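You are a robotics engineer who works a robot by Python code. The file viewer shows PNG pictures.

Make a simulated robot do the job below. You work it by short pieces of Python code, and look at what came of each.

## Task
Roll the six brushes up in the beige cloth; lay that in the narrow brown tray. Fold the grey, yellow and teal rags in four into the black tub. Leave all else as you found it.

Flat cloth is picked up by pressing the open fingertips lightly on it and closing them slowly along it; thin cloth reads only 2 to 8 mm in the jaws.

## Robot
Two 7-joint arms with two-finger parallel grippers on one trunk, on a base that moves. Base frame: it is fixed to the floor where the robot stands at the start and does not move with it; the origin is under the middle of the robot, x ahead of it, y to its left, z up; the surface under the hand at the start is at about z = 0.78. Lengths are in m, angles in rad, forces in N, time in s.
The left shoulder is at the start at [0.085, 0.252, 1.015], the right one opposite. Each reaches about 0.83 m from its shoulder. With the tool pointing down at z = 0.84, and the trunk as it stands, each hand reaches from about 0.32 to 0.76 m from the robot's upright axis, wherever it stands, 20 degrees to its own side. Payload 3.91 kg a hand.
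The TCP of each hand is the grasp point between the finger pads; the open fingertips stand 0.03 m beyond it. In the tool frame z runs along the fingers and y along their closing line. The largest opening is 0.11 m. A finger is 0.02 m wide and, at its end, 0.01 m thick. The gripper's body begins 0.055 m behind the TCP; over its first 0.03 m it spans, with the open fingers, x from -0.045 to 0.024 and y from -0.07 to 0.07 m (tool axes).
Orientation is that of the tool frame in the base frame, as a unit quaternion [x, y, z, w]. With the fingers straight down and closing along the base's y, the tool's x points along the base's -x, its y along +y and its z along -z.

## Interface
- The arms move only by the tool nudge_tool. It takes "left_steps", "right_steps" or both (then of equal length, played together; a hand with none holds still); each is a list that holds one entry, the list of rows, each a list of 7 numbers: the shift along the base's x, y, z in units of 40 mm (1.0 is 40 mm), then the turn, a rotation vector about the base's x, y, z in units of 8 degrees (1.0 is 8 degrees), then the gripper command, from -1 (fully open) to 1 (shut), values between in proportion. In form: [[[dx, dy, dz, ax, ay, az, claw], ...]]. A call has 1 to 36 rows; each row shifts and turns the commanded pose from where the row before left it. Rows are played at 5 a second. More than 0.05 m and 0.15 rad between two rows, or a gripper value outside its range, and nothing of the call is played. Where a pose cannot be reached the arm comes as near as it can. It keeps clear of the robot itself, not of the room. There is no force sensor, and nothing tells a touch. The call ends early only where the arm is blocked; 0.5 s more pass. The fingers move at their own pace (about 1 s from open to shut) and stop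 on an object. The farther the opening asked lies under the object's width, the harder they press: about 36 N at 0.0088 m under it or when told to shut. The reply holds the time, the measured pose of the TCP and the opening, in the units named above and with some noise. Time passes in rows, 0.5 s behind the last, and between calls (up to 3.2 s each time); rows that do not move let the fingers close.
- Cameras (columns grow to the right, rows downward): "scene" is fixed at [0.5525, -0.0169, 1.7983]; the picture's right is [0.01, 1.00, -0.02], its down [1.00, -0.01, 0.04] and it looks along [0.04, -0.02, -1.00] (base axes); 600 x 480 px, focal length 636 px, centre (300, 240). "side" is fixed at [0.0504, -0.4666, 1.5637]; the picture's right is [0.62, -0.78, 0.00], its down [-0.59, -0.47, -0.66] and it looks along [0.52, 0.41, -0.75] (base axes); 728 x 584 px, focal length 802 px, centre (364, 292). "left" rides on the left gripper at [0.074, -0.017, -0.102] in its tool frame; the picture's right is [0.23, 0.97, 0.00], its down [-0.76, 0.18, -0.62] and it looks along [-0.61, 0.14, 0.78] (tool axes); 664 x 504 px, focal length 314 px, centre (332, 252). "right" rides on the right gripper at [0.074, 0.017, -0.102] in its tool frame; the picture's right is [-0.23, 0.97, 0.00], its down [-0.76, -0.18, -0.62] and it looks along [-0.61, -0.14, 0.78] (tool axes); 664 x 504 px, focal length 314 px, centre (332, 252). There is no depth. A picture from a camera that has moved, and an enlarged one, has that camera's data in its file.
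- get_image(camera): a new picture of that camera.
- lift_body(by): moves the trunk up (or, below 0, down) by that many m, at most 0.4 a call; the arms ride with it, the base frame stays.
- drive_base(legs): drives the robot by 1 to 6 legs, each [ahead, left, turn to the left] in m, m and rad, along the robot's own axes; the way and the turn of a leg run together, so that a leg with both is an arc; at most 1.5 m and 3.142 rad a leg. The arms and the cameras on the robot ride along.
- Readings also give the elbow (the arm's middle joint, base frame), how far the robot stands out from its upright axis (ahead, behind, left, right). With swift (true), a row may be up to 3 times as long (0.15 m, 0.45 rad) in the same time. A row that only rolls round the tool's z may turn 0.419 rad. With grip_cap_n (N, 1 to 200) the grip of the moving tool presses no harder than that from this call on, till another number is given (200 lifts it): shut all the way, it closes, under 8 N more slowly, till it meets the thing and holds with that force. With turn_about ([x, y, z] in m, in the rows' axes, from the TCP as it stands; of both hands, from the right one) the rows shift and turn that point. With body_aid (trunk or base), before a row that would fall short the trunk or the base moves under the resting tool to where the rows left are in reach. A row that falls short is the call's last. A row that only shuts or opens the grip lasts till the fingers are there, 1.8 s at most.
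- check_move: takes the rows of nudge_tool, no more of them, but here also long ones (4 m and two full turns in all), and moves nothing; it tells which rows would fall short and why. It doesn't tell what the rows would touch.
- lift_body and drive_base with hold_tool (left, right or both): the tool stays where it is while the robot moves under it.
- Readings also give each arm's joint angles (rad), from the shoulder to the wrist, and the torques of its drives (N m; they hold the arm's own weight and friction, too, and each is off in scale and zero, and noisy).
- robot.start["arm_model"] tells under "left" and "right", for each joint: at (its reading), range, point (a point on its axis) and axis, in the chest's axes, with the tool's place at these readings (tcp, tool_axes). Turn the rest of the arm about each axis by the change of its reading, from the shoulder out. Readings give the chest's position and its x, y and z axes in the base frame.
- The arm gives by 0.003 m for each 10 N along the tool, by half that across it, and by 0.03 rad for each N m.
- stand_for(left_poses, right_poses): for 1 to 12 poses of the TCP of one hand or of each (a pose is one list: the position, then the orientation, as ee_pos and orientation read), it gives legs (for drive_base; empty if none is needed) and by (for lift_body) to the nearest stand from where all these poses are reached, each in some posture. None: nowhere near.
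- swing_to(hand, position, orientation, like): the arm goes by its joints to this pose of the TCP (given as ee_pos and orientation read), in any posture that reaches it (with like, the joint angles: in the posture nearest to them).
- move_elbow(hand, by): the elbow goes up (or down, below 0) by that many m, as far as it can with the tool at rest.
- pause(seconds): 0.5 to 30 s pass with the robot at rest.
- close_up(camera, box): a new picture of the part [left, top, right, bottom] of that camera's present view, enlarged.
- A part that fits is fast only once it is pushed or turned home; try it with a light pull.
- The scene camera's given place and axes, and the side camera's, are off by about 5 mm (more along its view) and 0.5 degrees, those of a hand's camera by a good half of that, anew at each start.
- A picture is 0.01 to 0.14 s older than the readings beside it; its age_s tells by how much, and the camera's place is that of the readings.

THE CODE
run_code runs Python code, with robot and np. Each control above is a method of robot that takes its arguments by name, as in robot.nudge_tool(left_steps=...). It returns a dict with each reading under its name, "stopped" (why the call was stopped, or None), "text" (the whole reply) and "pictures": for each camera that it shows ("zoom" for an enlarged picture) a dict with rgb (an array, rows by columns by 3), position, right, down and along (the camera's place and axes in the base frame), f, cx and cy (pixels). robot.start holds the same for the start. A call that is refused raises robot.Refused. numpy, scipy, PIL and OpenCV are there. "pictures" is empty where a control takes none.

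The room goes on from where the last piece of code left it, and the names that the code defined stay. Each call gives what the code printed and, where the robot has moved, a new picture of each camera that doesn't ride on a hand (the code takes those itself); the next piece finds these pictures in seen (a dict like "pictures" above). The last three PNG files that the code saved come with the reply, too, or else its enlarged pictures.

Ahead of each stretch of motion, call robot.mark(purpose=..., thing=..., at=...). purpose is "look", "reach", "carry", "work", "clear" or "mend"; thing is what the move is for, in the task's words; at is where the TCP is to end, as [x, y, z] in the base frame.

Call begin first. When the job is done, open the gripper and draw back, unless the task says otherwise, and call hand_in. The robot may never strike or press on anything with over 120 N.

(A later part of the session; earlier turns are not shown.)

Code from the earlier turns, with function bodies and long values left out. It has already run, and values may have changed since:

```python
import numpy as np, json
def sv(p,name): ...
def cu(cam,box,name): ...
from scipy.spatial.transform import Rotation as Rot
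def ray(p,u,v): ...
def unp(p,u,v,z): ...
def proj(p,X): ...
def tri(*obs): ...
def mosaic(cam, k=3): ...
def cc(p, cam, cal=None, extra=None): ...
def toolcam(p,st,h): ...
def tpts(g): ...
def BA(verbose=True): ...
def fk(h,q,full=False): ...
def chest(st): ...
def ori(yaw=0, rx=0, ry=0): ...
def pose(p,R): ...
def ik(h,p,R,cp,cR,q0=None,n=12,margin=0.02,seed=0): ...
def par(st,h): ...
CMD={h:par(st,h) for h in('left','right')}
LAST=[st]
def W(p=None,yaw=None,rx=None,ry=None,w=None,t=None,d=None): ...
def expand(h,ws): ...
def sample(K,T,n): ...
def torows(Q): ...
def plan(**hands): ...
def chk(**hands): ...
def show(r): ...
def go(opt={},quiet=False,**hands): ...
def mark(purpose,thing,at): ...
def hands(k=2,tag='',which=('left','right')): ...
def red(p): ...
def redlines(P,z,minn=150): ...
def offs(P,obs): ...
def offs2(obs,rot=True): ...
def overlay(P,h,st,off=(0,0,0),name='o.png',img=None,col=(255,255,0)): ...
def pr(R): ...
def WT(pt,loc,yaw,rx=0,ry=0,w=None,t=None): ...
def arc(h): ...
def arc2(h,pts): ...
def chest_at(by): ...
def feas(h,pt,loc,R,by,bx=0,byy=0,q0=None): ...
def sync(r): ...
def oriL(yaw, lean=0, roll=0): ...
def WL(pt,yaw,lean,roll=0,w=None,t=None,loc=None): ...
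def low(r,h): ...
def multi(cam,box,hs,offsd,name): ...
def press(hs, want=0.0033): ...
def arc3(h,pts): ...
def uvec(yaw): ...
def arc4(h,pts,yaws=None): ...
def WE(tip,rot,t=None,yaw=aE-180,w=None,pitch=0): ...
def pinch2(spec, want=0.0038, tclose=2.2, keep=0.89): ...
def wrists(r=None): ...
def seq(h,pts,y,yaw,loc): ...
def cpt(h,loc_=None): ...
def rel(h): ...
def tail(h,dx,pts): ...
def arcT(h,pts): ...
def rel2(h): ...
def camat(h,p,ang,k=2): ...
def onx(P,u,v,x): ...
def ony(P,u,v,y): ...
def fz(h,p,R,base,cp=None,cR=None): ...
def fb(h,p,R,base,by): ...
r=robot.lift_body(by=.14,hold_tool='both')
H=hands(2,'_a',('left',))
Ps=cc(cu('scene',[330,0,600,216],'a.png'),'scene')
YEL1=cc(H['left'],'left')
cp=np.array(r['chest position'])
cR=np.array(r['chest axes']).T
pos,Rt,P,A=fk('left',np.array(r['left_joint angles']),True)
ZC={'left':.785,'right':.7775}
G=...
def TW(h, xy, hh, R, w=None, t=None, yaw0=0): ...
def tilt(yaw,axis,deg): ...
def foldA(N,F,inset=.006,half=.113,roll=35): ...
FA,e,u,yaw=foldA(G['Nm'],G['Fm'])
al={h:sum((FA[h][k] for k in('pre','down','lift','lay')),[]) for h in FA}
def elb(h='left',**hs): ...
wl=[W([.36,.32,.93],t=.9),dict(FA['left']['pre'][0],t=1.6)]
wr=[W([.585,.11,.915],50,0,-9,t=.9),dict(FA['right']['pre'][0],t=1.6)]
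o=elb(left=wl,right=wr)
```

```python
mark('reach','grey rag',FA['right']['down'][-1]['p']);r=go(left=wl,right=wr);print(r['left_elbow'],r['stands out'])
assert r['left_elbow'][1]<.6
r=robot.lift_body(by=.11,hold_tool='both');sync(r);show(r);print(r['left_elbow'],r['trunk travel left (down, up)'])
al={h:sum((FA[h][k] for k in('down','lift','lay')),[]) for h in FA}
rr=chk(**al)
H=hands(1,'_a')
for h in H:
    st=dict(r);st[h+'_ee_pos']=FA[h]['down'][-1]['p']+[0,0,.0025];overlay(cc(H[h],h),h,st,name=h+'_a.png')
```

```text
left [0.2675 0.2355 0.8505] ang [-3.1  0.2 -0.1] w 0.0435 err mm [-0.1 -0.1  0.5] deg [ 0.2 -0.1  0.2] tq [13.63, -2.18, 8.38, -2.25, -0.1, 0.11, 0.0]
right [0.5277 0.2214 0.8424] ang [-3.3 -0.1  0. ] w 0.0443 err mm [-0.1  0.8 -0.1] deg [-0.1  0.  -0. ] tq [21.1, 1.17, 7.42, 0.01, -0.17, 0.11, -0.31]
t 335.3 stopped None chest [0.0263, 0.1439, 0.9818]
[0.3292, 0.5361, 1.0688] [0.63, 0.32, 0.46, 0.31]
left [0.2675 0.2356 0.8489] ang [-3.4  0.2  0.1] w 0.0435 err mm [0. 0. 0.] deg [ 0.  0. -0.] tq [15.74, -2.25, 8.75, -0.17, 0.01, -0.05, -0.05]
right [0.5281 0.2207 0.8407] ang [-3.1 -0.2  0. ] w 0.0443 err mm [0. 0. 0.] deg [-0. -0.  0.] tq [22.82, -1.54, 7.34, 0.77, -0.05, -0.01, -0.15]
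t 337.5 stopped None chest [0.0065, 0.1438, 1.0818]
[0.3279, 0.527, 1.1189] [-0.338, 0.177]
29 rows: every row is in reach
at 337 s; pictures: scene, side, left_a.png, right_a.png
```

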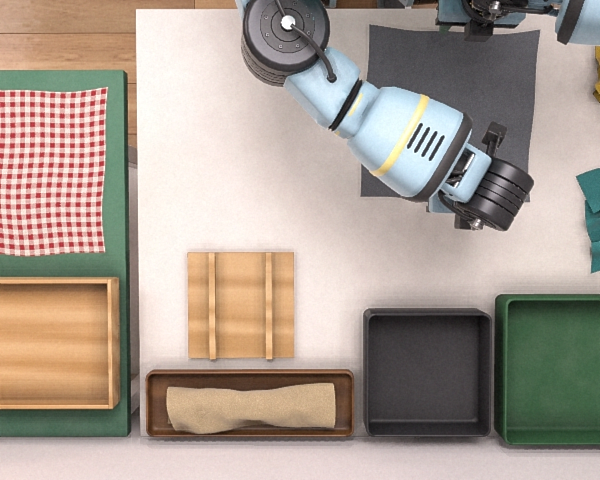

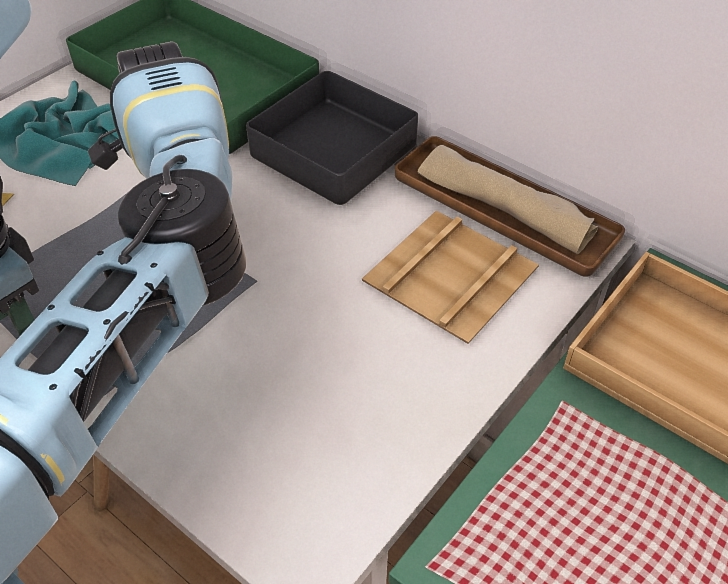

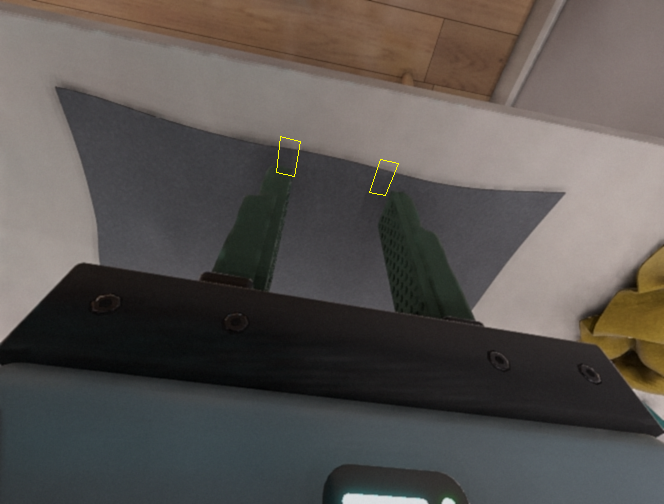

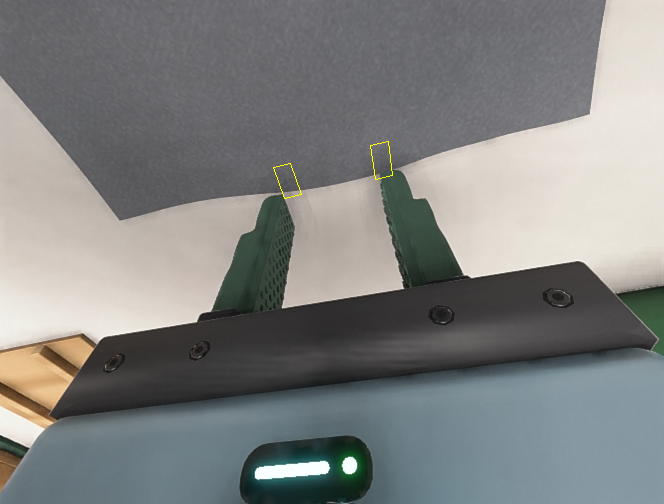

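```python
PL=cc(H['left'],'left');PR=cc(H['right'],'right')
a,b=unp(PL,56,87,.785),unp(PL,565,193,.785);c,d=unp(PR,120,219,.777),unp(PR,590,114,.777)
print(a,b,(a+b)/2,np.linalg.norm(a-b));print(c,d,(c+d)/2,np.linalg.norm(c-d))
print(unp(PL,338,160,.785),unp(PR,335,186,.777))
N=np.array([unp(PL,338,160,.785)[0],(a+b)[1]/2,0]);F=np.array([unp(PR,335,186,.777)[0],(c+d)[1]/2,0]);print(N,F)
assert np.linalg.norm(N[:2]-G['Nm'][:2])<.005 and np.linalg.norm(F[:2]-G['Fm'][:2])<.005
FA,e,u,yaw=foldA(N,F,inset=.007)
r=go(**{h:FA[h]['down'] for h in FA});print(low(r,'left'),low(r,'right'))
```

```text
[0.2503 0.1005 0.785 ] [0.2604 0.3684 0.785 ] [0.2554 0.2344 0.785 ] 0.2680387312011065
[0.5213 0.0828 0.777 ] [0.5342 0.3525 0.777 ] [0.5277 0.2177 0.777 ] 0.27001065840580996
[0.2629 0.2356 0.785 ] [0.5368 0.2186 0.777 ]
[0.2629 0.2344 0.    ] [0.5368 0.2177 0.    ]
left [0.2703 0.2344 0.815 ] ang [-3.4 -0.2 -0.1] w 0.0435 err mm [0.4 0.4 2.5] deg [-0.2 -0.1  0.1] tq [13.46, -2.83, 7.45, -0.16, -0.08, 0.17, 0.09]
right [0.5291 0.2184 0.8079] ang [-3.7  0.2 -0.1] w 0.0443 err mm [-0.7  0.3  2.9] deg [ 0.2 -0.1 -0.2] tq [20.01, -2.58, 5.51, 0.31, -0.03, 0.06, -0.2]
t 338.8 stopped None chest [0.0061, 0.1437, 1.0819]
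(array([[0.2594, 0.2101, 0.7851],
       [0.2624, 0.2596, 0.7849]]), np.float64(-0.23)) (array([[0.5181, 0.194 , 0.7778],
       [0.5213, 0.2442, 0.778 ]]), np.float64(0.23))
at 339 s; pictures: scene, side
```

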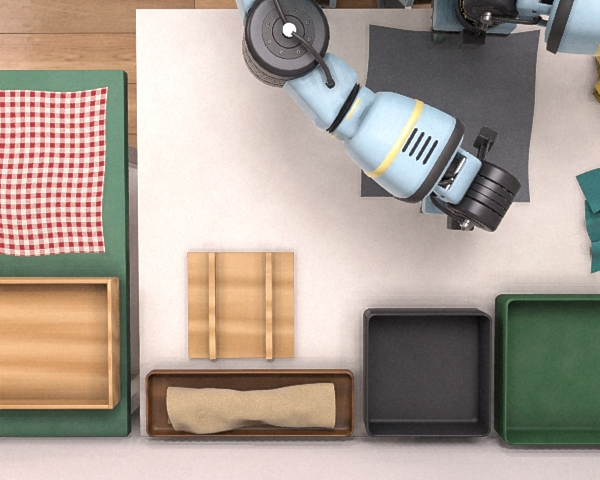

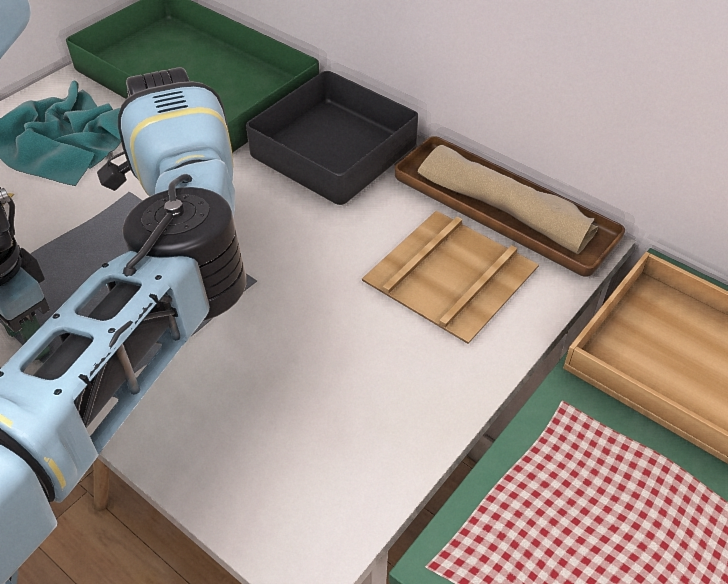

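```python
r=pinch2({'left':(yaw,0),'right':(yaw,0)},want=.0037)
H=hands(2,'_a')
```

```text
13 rows: every row is in reach
left [0.27   0.234  0.8149] ang [-3.4 -0.4 -0.3] w 0.0024 err mm [ 0.1 -0.   3.6] deg [-0.4 -0.3  0.1] tq [13.68, -2.16, 7.05, 0.16, 0.03, 0.01, 0.0]
right [0.5291 0.2187 0.8077] ang [-3.7  0.3 -0.1] w 0.0019 err mm [-0.7  0.6  3.5] deg [ 0.3 -0.1 -0.2] tq [19.59, -1.06, 5.82, 0.51, -0.09, -0.06, -0.18]
t 343.7 stopped None chest [0.0056, 0.1438, 1.0844]
at 344 s; pictures: scene, side, left_a.png, right_a.png
```

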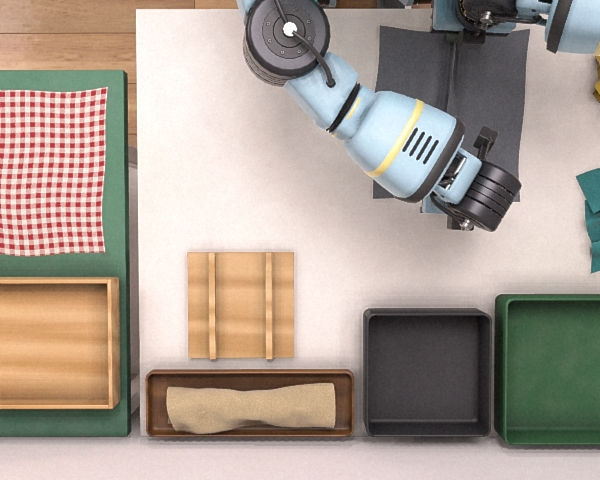

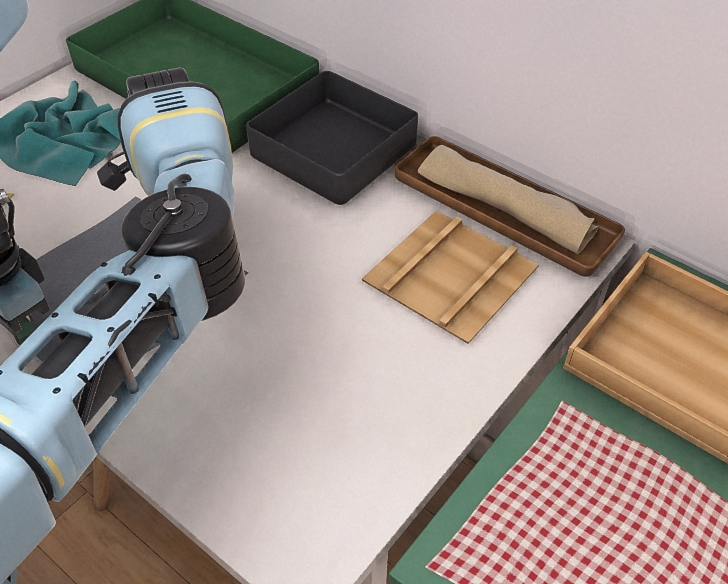

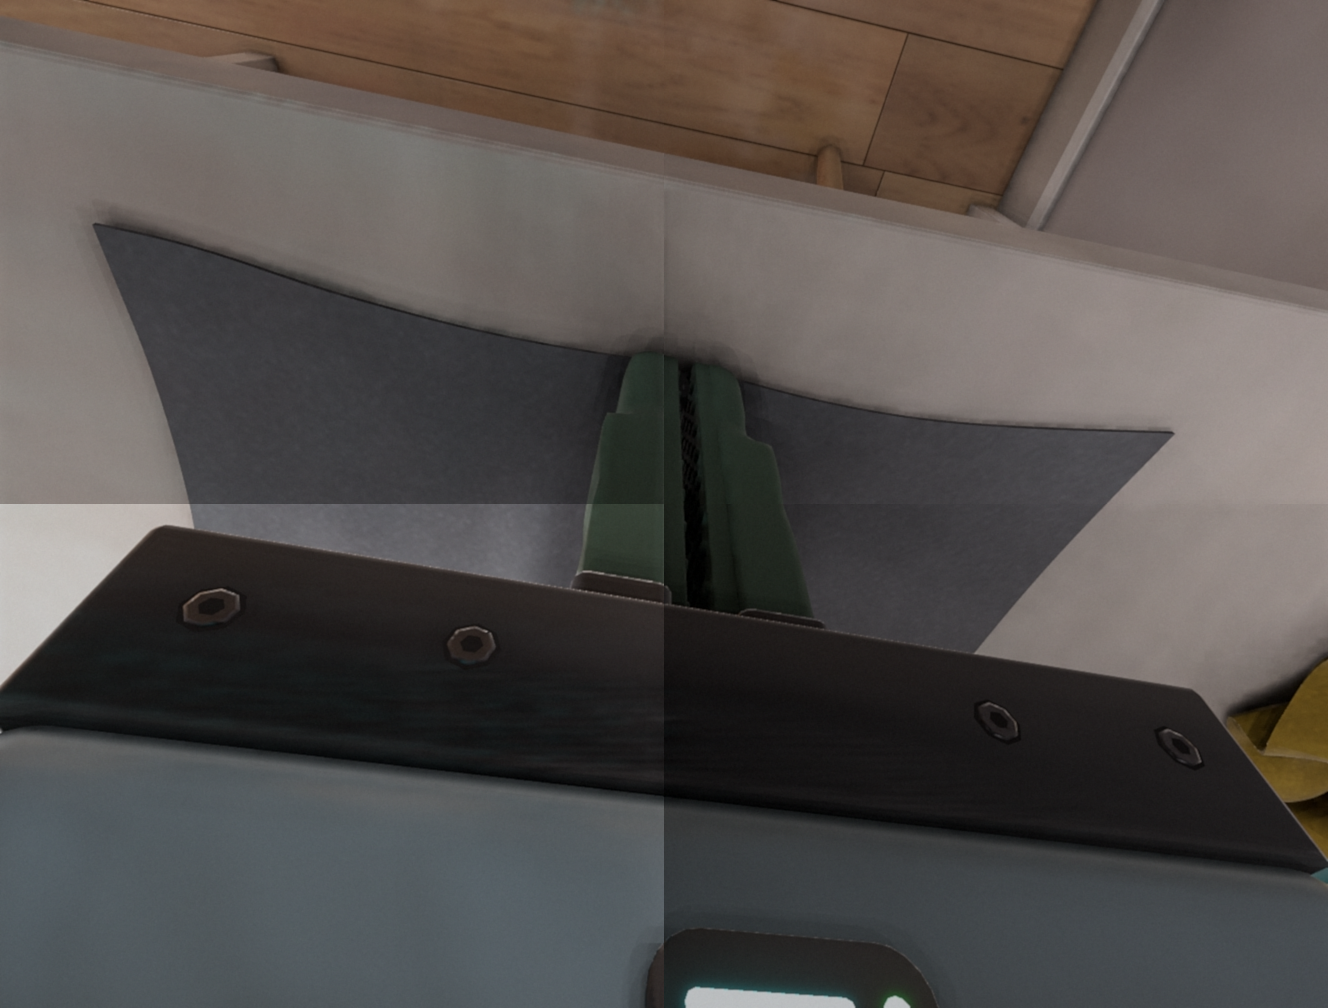

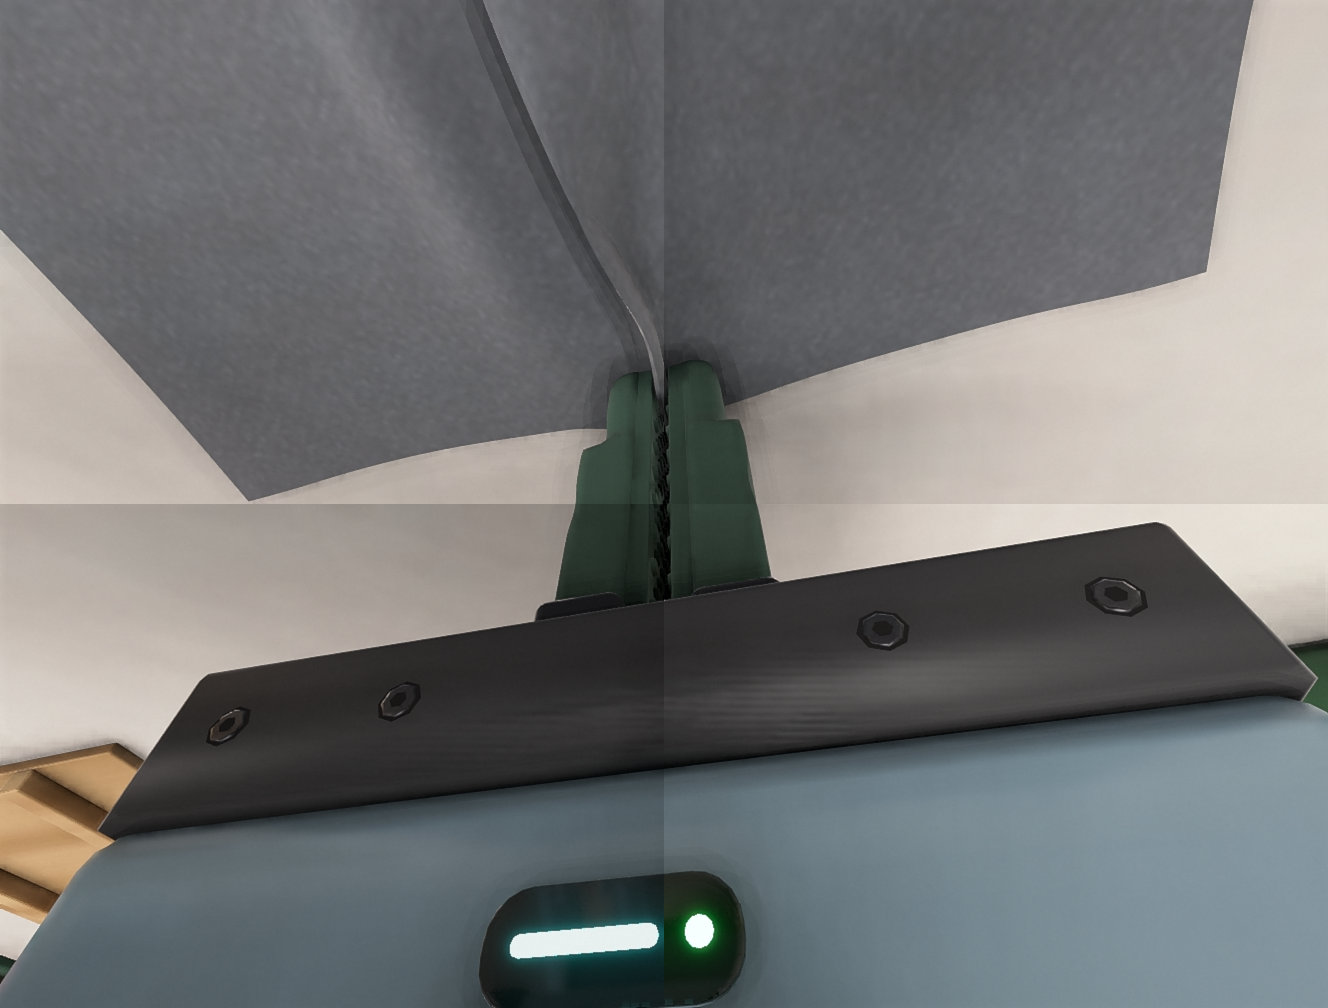

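```python
PL=cc(H['left'],'left');PR=cc(H['right'],'right')
print([(unp(PL,*uv,.785)[:2]-np.array(r['left_ee_pos'][:2]))@u for uv in[(93,223),(1174,433)]],[(unp(PR,*uv,.777)[:2]-np.array(r['right_ee_pos'][:2]))@u for uv in[(249,500),(1207,271)]])
FA,e,u,yaw=foldA(N,F,inset=.007,half=.117)
mark('work','grey rag',FA['right']['lay'][-1]['p'])
rr=chk(**{h:FA[h]['lift']+FA[h]['lay'] for h in FA});assert 'every row' in rr['text']
r=go(**{h:FA[h]['lift'] for h in FA})
H=hands(2,'_a');Pd=cc(cu('side',[0,170,300,410],'b.png'),'side')
```

```text
[np.float64(-0.11853506949146259), np.float64(0.1172036867488462)] [np.float64(-0.11647628907792838), np.float64(0.1179035423590627)]
23 rows: left hand would fall short: row 23 (row 23: the arm would meet the robot's body; short by 0.006 m and 0.017 rad; the last pose is in reach with the trunk moved by 0.05 m; with body_aid the robot looks for a place from which the rows are in reach)
Traceback (most recent call last):
  File "code139", line 5, in <module>
    rr=chk(**{h:FA[h]['lift']+FA[h]['lay'] for h in FA});assert 'every row' in rr['text']
                                                                ^^^^^^^^^^^^^^^^^^^^^^^^^
AssertionError
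at 344 s; pictures: scene, side
```

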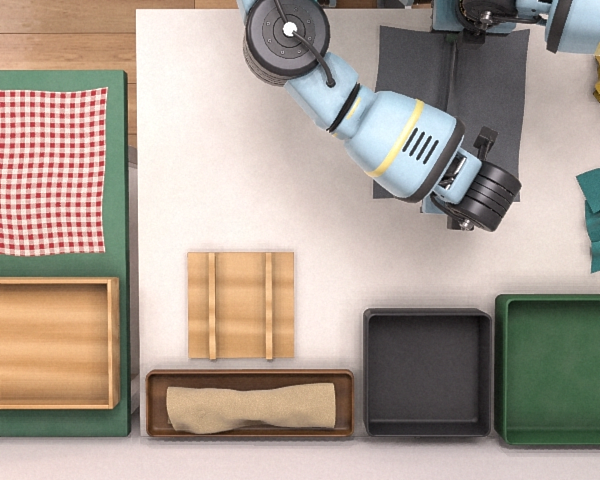

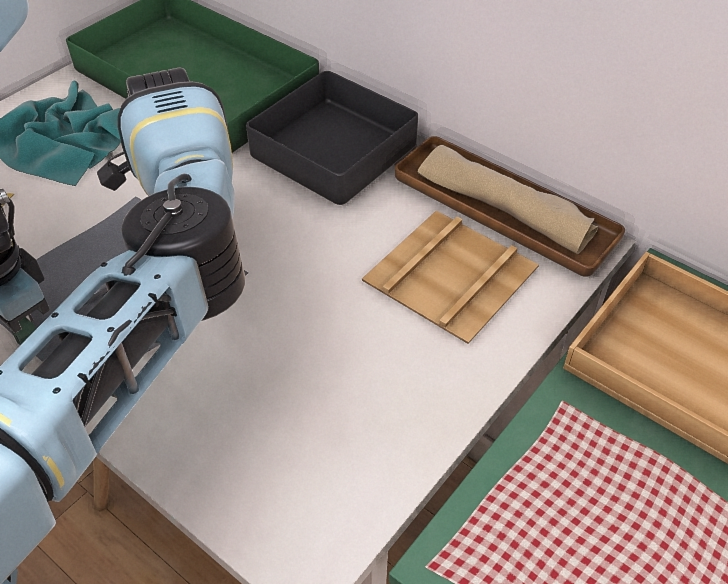

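```python
def tip(h): return CMD[h][:3]+ori(*CMD[h][3:6]).apply([0,0,.03])
def layA(c,half=.117,roll=35,yaw=0):
    L=np.linalg.norm((tip('right')-tip('left'))[:2])-.002;e=np.array([np.cos(np.radians(yaw)),np.sin(np.radians(yaw))]);u=np.array([-e[1],e[0]]);out={}
    for h,sg in(('left',-1),('right',1)):
        q=np.array(c)+e*sg*L/2;p=tip(h)[:2];R0=ori(yaw,0,0)
        out[h]=dict(lift=[TW(h,p,.02,ori(*CMD[h][3:6]),t=.5),TW(h,p*.7+q*.3,half-.02,R0,t=1.0),TW(h,q,half+.014,R0,t=.9)],
          lay=[TW(h,q-u*dy,hh,tilt(yaw,e,roll*f),t=t) for dy,hh,f,t in[(.022,half,.15,.6),(.052,half-.03,.4,.5),(.082,half-.06,.65,.5),(.108,.032,.88,.5),(half+.008,.018,1,.5)]],
          rel=[TW(h,q-u*(half+.012),.019,tilt(yaw,e,roll),w=.028,t=.7),TW(h,q-u*(half+.038),.045,tilt(yaw,e,roll*.8),w=.036,t=.7)])
    return out
LA=layA([.43,.245])
rr=chk(**{h:LA[h]['lift']+LA[h]['lay']+LA[h]['rel'] for h in LA});assert 'every row' in rr['text']
mark('work','grey rag',LA['right']['lay'][-1]['p'])
r=go(**{h:LA[h]['lift'] for h in LA})
H=hands(2,'_a');Pd=cc(cu('side',[0,120,300,360],'b.png'),'side')
```

```text
32 rows: right hand would fall short: row 9, 10, 11, 12 (row 9: the arm would meet the robot's body; short by 0.006 m and 0.0 rad; another posture of the arm reaches the last pose; with body_aid the robot looks for a place from which the rows are in reach)
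Traceback (most recent call last):
  File "code140", line 11, in <module>
    rr=chk(**{h:LA[h]['lift']+LA[h]['lay']+LA[h]['rel'] for h in LA});assert 'every row' in rr['text']
                                                                             ^^^^^^^^^^^^^^^^^^^^^^^^^
AssertionError
at 344 s; pictures: scene, side
```

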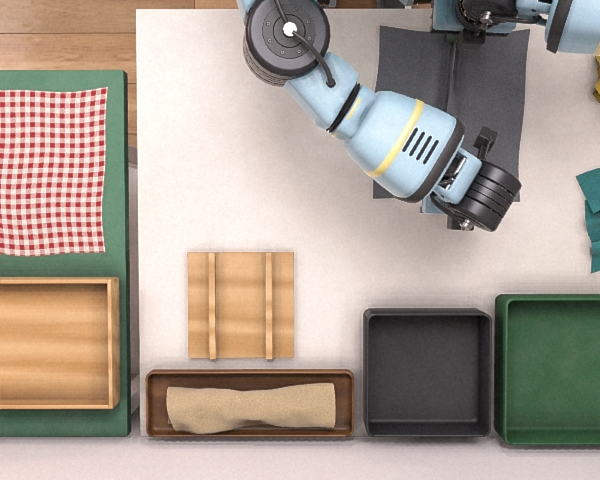

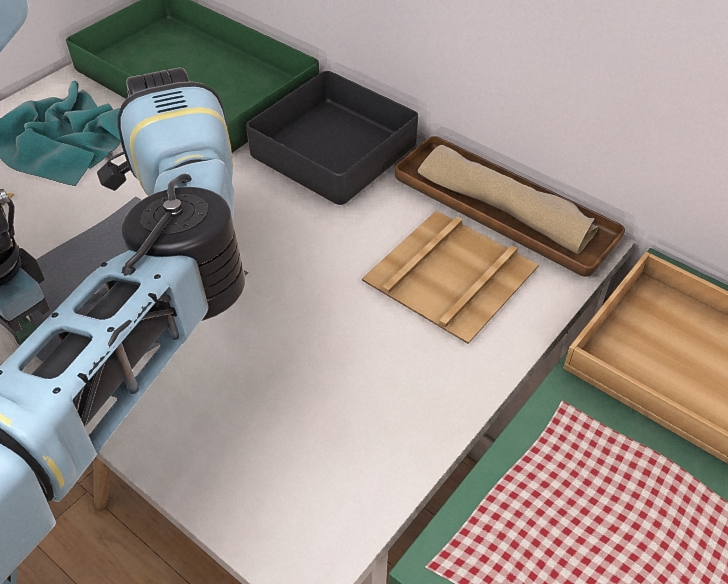

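```python
for c,yw,ro in[([.42,.228],-3,35),([.42,.228],-3,28),([.415,.235],-5,30),([.425,.225],0,30)]:
    LA=layA(c,roll=ro,yaw=yw);print(c,yw,ro)
    rr=chk(**{h:LA[h]['lift']+LA[h]['lay']+LA[h]['rel'] for h in LA})
```

```text
[0.42, 0.228] -3 35
32 rows: every row is in reach
[0.42, 0.228] -3 28
32 rows: every row is in reach
[0.415, 0.235] -5 30
32 rows: every row is in reach
[0.425, 0.225] 0 30
32 rows: right hand would fall short: row 11 (row 11: the arm would meet the robot's body; short by 0.008 m and 0.0 rad; another posture of the arm reaches the last pose; with body_aid the robot looks for a place from which the rows are in reach)
at 344 s; pictures: scene, side
```

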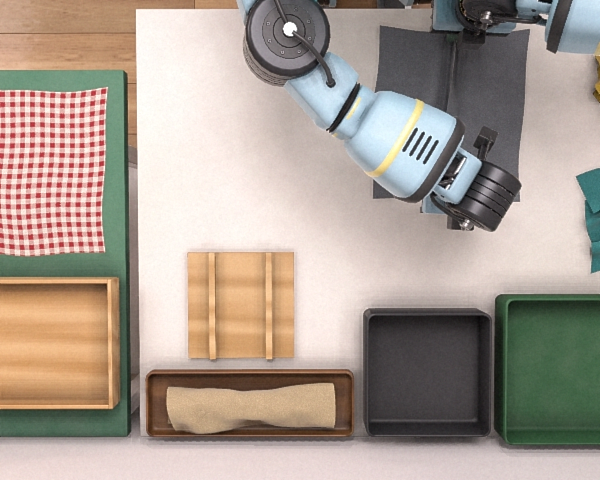

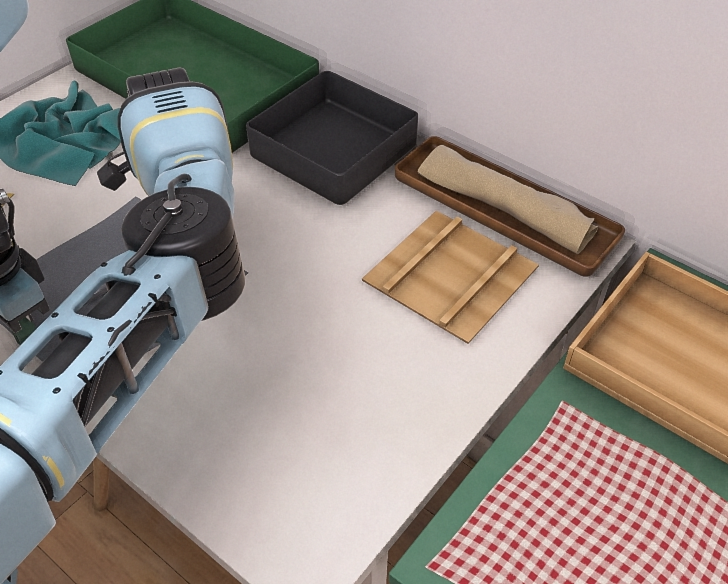

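```python
LA=layA([.418,.227],roll=32,yaw=-3.5)
rr=chk(**{h:LA[h]['lift']+LA[h]['lay']+LA[h]['rel'] for h in LA});assert 'every row' in rr['text']
mark('work','grey rag',LA['right']['lay'][-1]['p'])
r=go(**{h:LA[h]['lift'] for h in LA})
H=hands(2,'_a');Pd=cc(cu('side',[0,120,300,360],'b.png'),'side')
```

```text
32 rows: every row is in reach
left [0.2892 0.235  0.9476] ang [-3.6 -0.3 -0.1] w 0.0024 err mm [0.2 0.1 1.6] deg [-0.3 -0.1 -0.1] tq [15.19, -2.37, 8.88, -2.33, -0.07, 0.04, -0.01]
right [0.5469 0.2192 0.9399] ang [-3.8  0.3 -0. ] w 0.0019 err mm [-0.1  0.1  1.4] deg [ 0.3 -0.  -0.3] tq [22.56, 0.86, 5.97, 0.47, 0.01, 0.13, -0.18]
t 346.6 stopped None chest [0.006, 0.1438, 1.0846]
at 349 s; pictures: scene, side, left_a.png, right_a.png, b.png
```

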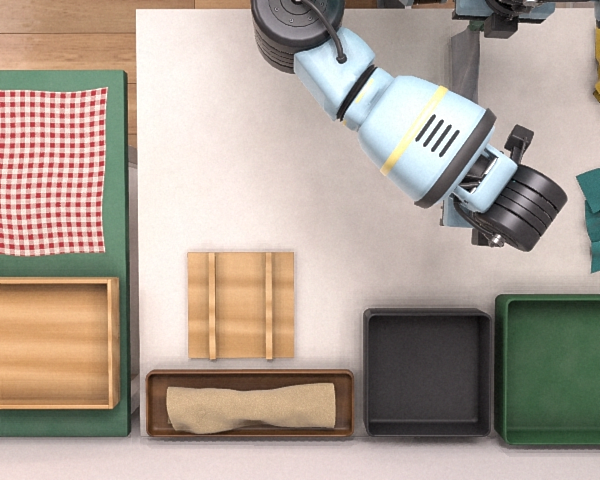

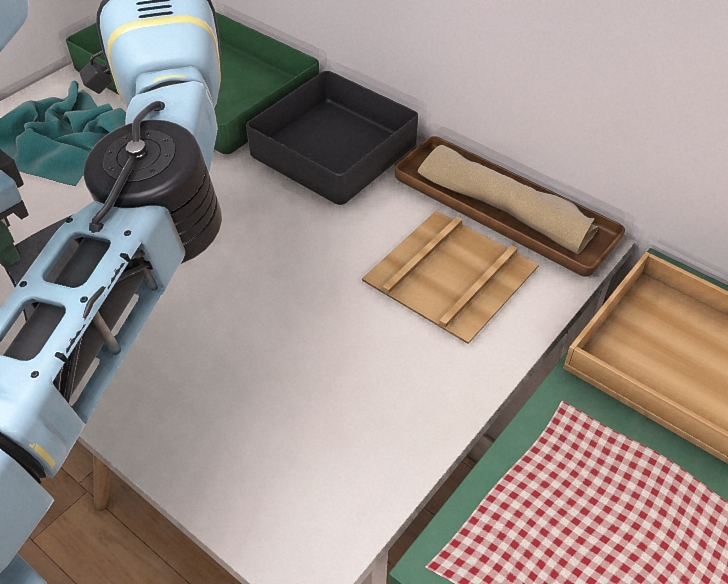

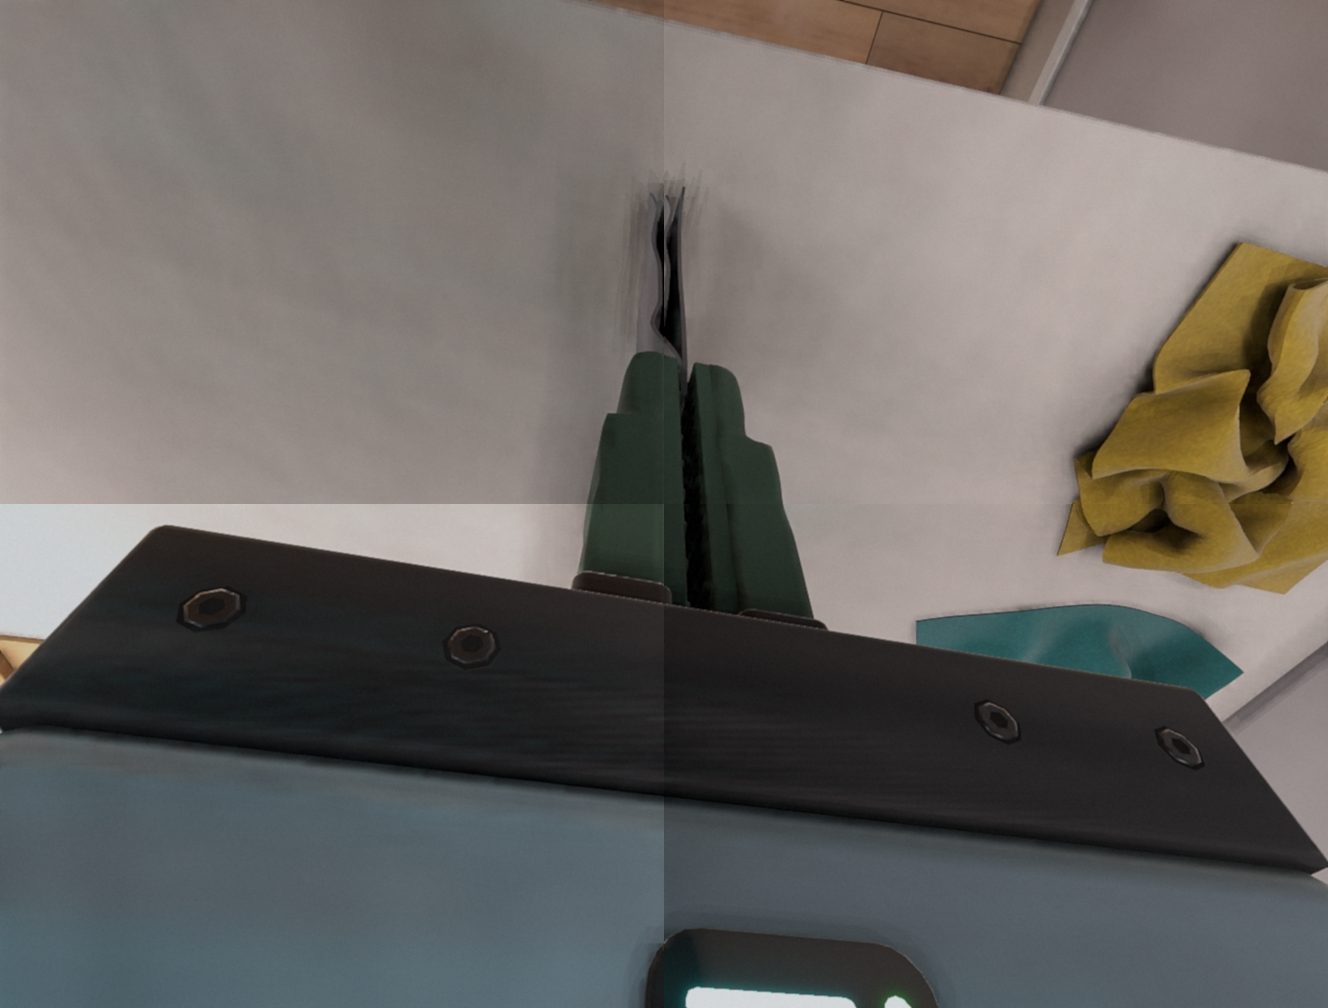

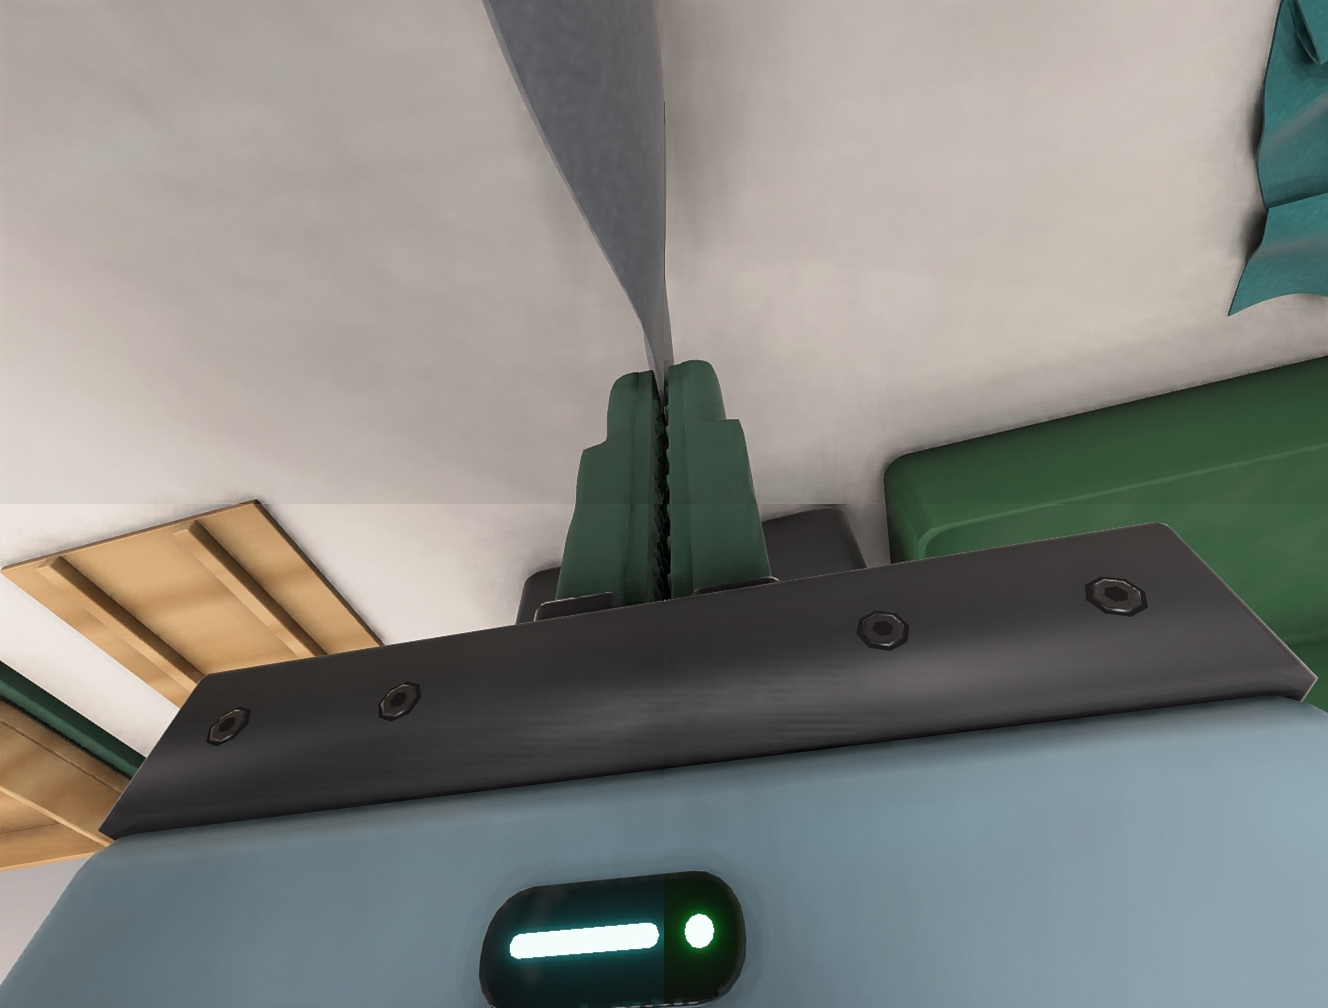

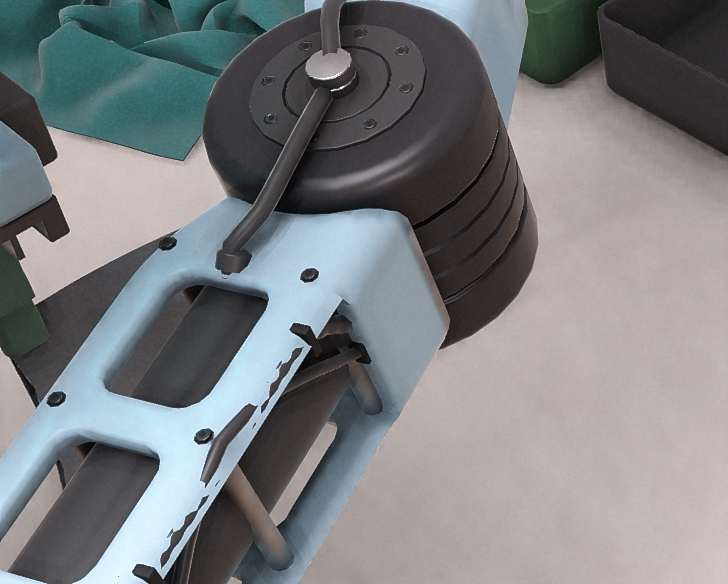

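```python
YEL2=cc(H['left'],'left');sv(H['left'],'yel2.png')
r=go(**{h:LA[h]['lay'] for h in LA})
H=hands(2,'_a')
```

```text
left [0.2808 0.095  0.8297] ang [-4.  31.8 -2.2] w 0.0024 err mm [0.4 0.7 1.3] deg [-0.2 -0.1  0.1] tq [16.19, -1.26, 9.6, -0.47, -0.02, -0.37, 0.04]
right [0.5382 0.0791 0.8221] ang [-4.4 32.  -2. ] w 0.0019 err mm [-0.2  0.6  1.2] deg [ 0.1  0.3 -0.2] tq [22.09, -0.13, 9.8, 2.08, 0.26, 0.37, -0.16]
t 352.5 stopped None chest [0.0064, 0.144, 1.0838]
at 358 s; pictures: scene, side, yel2.png, left_a.png, right_a.png
```

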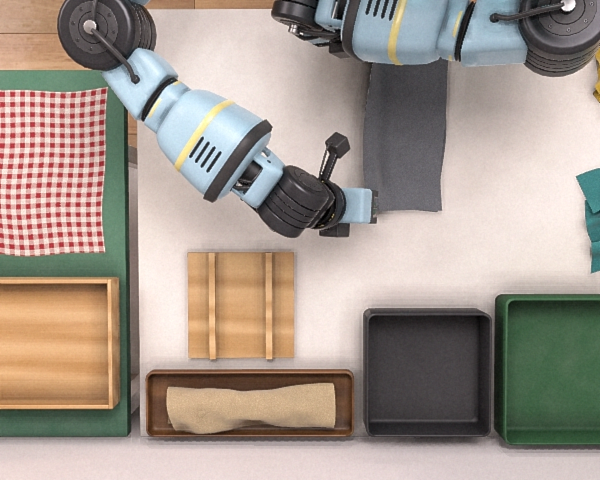

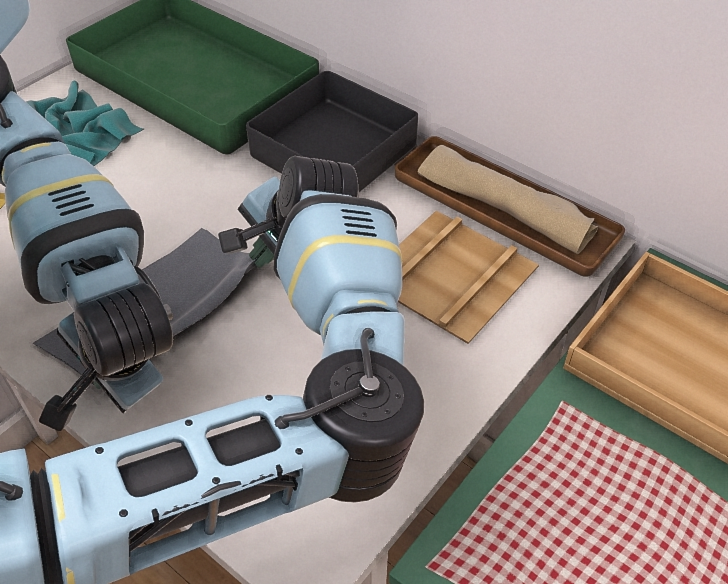

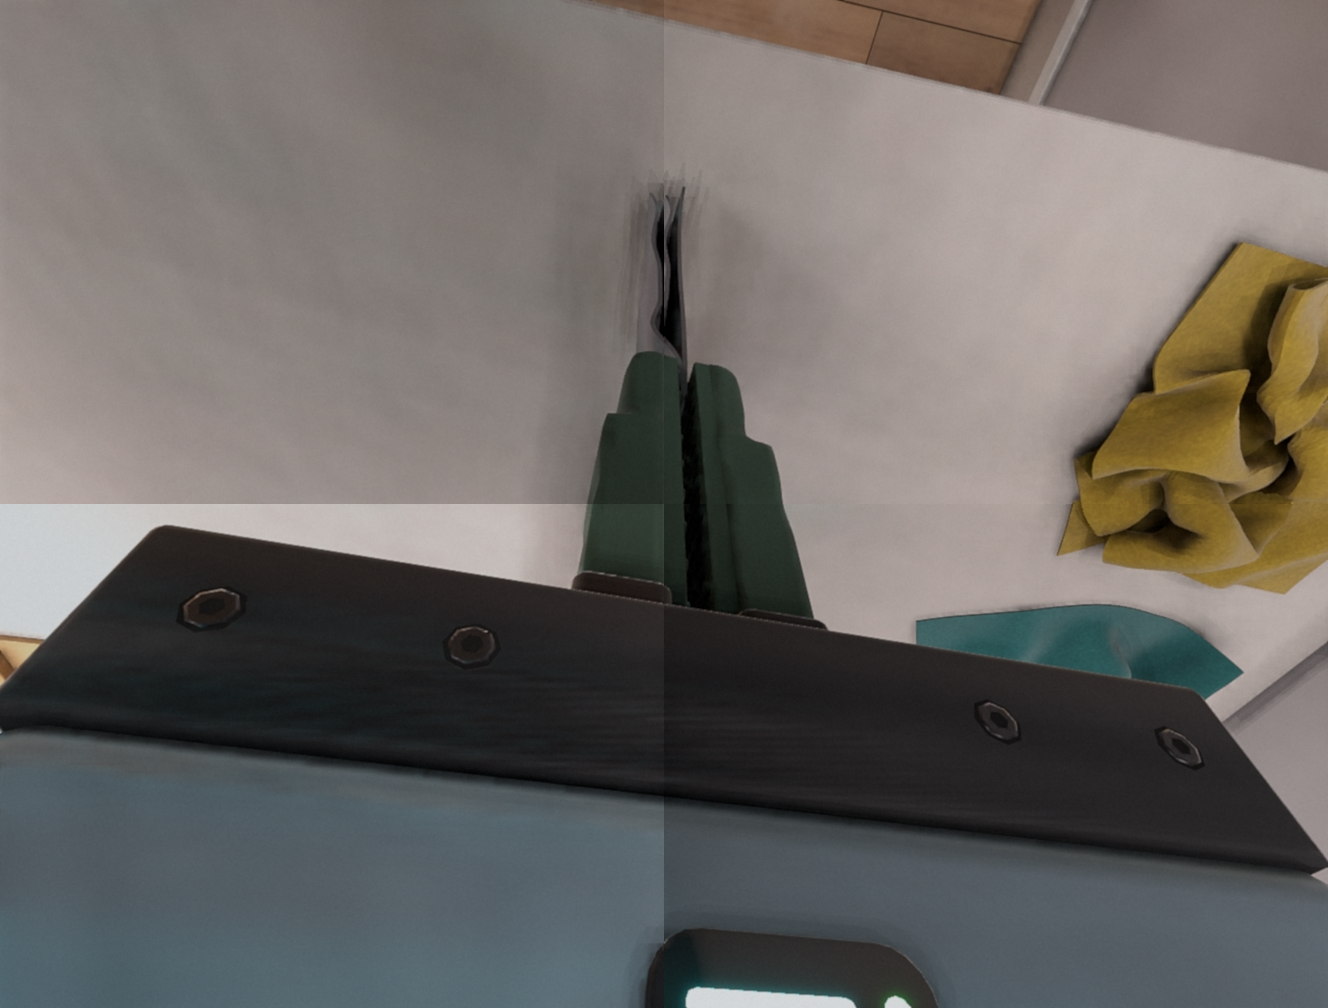

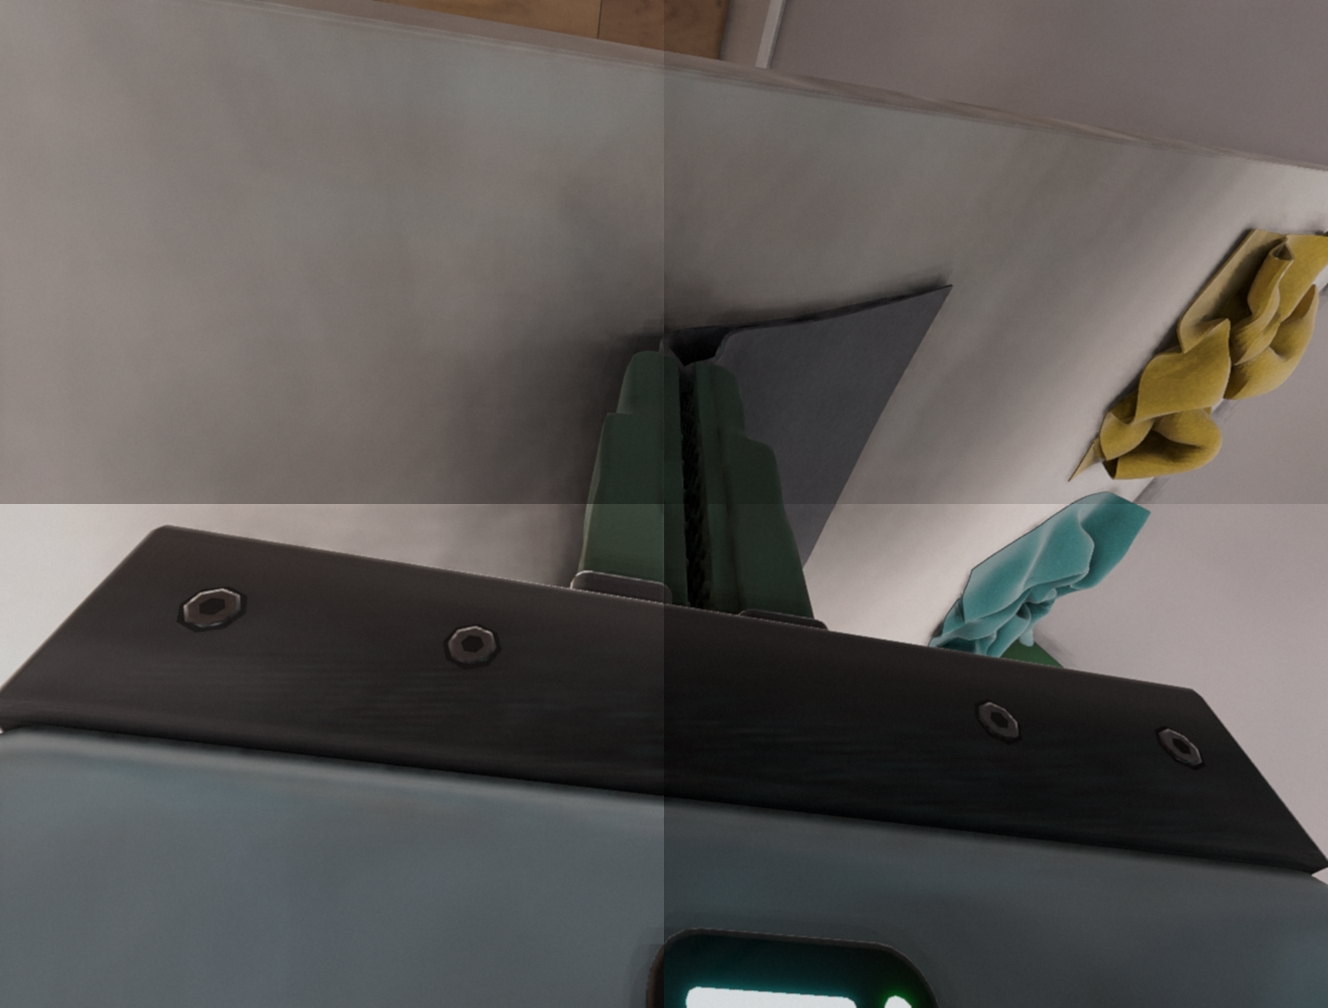

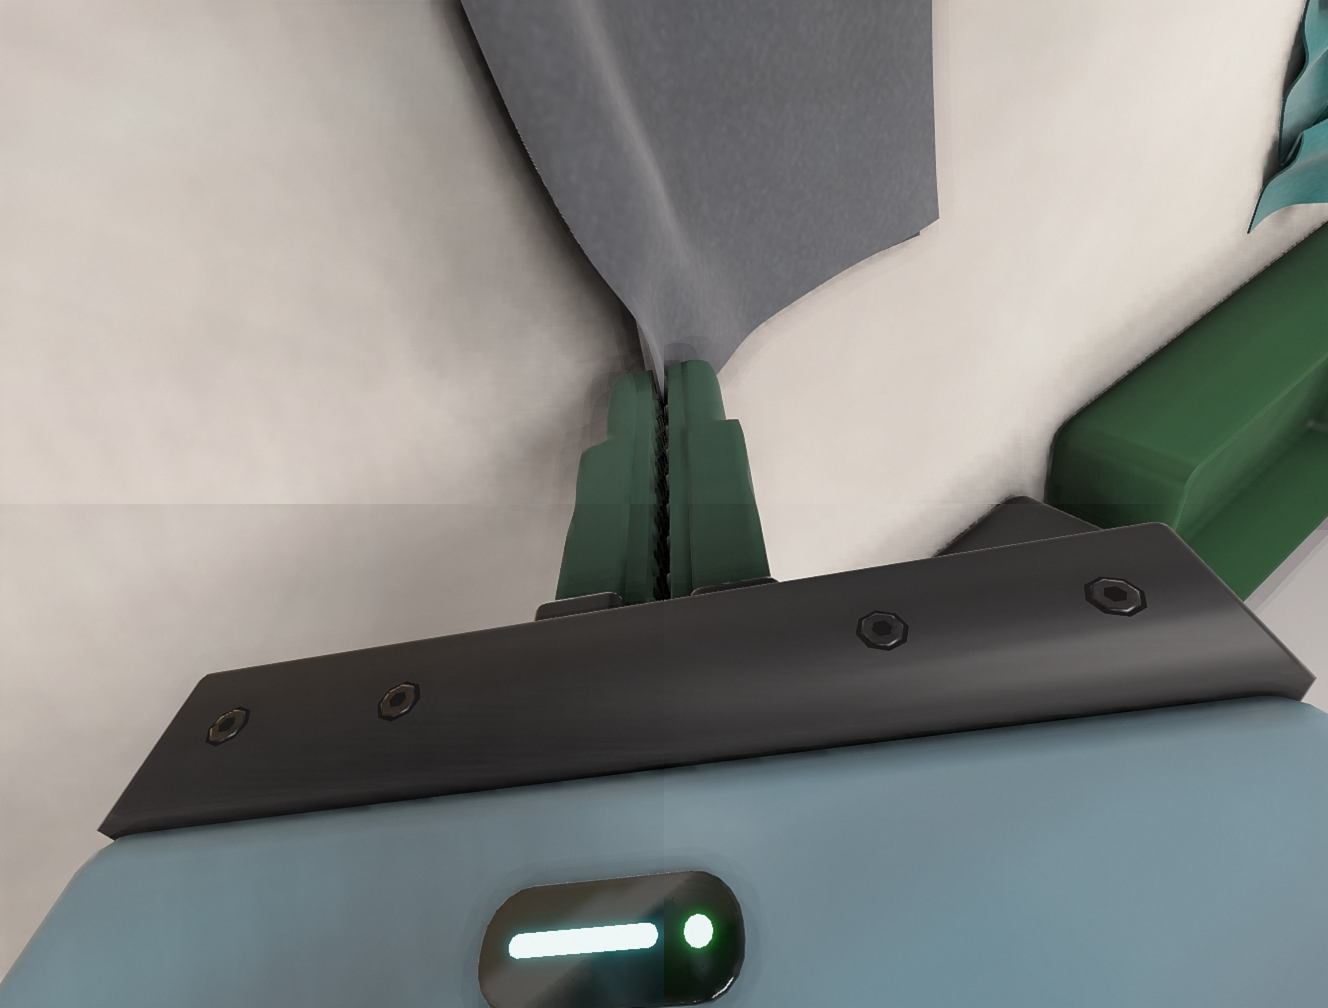

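```python
YEL3=cc(H['left'],'left')
def handpts(k,h):
    R=ori(*k[3:6]);sg=1 if h=='left' else -1;w=k[6]/2
    S=[([x,y,z],.012) for x in(-.034,-.01,.013) for y in(-.05,-.025,0,.025,.05) for z in(-.067,-.09,-.11)]
    S+=[([0,s*(w+.006),z],.01) for s in(-1,1) for z in(.02,0,-.02,-.04)]
    S+=[([.082,-.017*sg,-.11],.024),([.055,-.01*sg,-.13],.012),([0,0,-.14],.045),([0,0,-.19],.056)]
    return k[:3]+R.apply([s[0] for s in S]),np.array([s[1] for s in S])
def gap(**hs):
    Q,_=plan(**hs);n=len(next(iter(Q.values())));g=[]
    for i in range(n):
        a,ra=handpts(Q['left'][i] if 'left' in Q else CMD['left'],'left');b,rb=handpts(Q['right'][i] if 'right' in Q else CMD['right'],'right')
        g.append((np.linalg.norm(a[:,None]-b[None],axis=2)-ra[:,None]-rb[None]).min())
    print('hand gap min',np.round(min(g),3),'at',int(np.argmin(g)),'of',n);return min(g)
mark('clear','grey rag',LA['right']['rel'][-1]['p'])
r=go(**{h:LA[h]['rel'] for h in LA})
H=hands(1,'_a');Ps=cc(cu('scene',[300,20,540,240],'a.png'),'scene')
```

```text
left [0.2791 0.0677 0.8586] ang [-3.8 25.4 -1.7] w 0.0359 err mm [0.3 0.5 1.5] deg [-0.2 -0.   0.1] tq [16.15, -2.08, 9.72, -0.95, 0.01, -0.36, 0.03]
right [0.5363 0.0519 0.8507] ang [-4.2 25.8 -1.8] w 0.0359 err mm [-0.4  0.4  1.1] deg [ 0.3  0.  -0.3] tq [21.47, 0.05, 10.12, 2.05, 0.13, 0.3, -0.12]
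t 360.3 stopped None chest [0.0062, 0.1437, 1.0847]
at 360 s; pictures: scene, side, left_a.png, right_a.png, a.png
```

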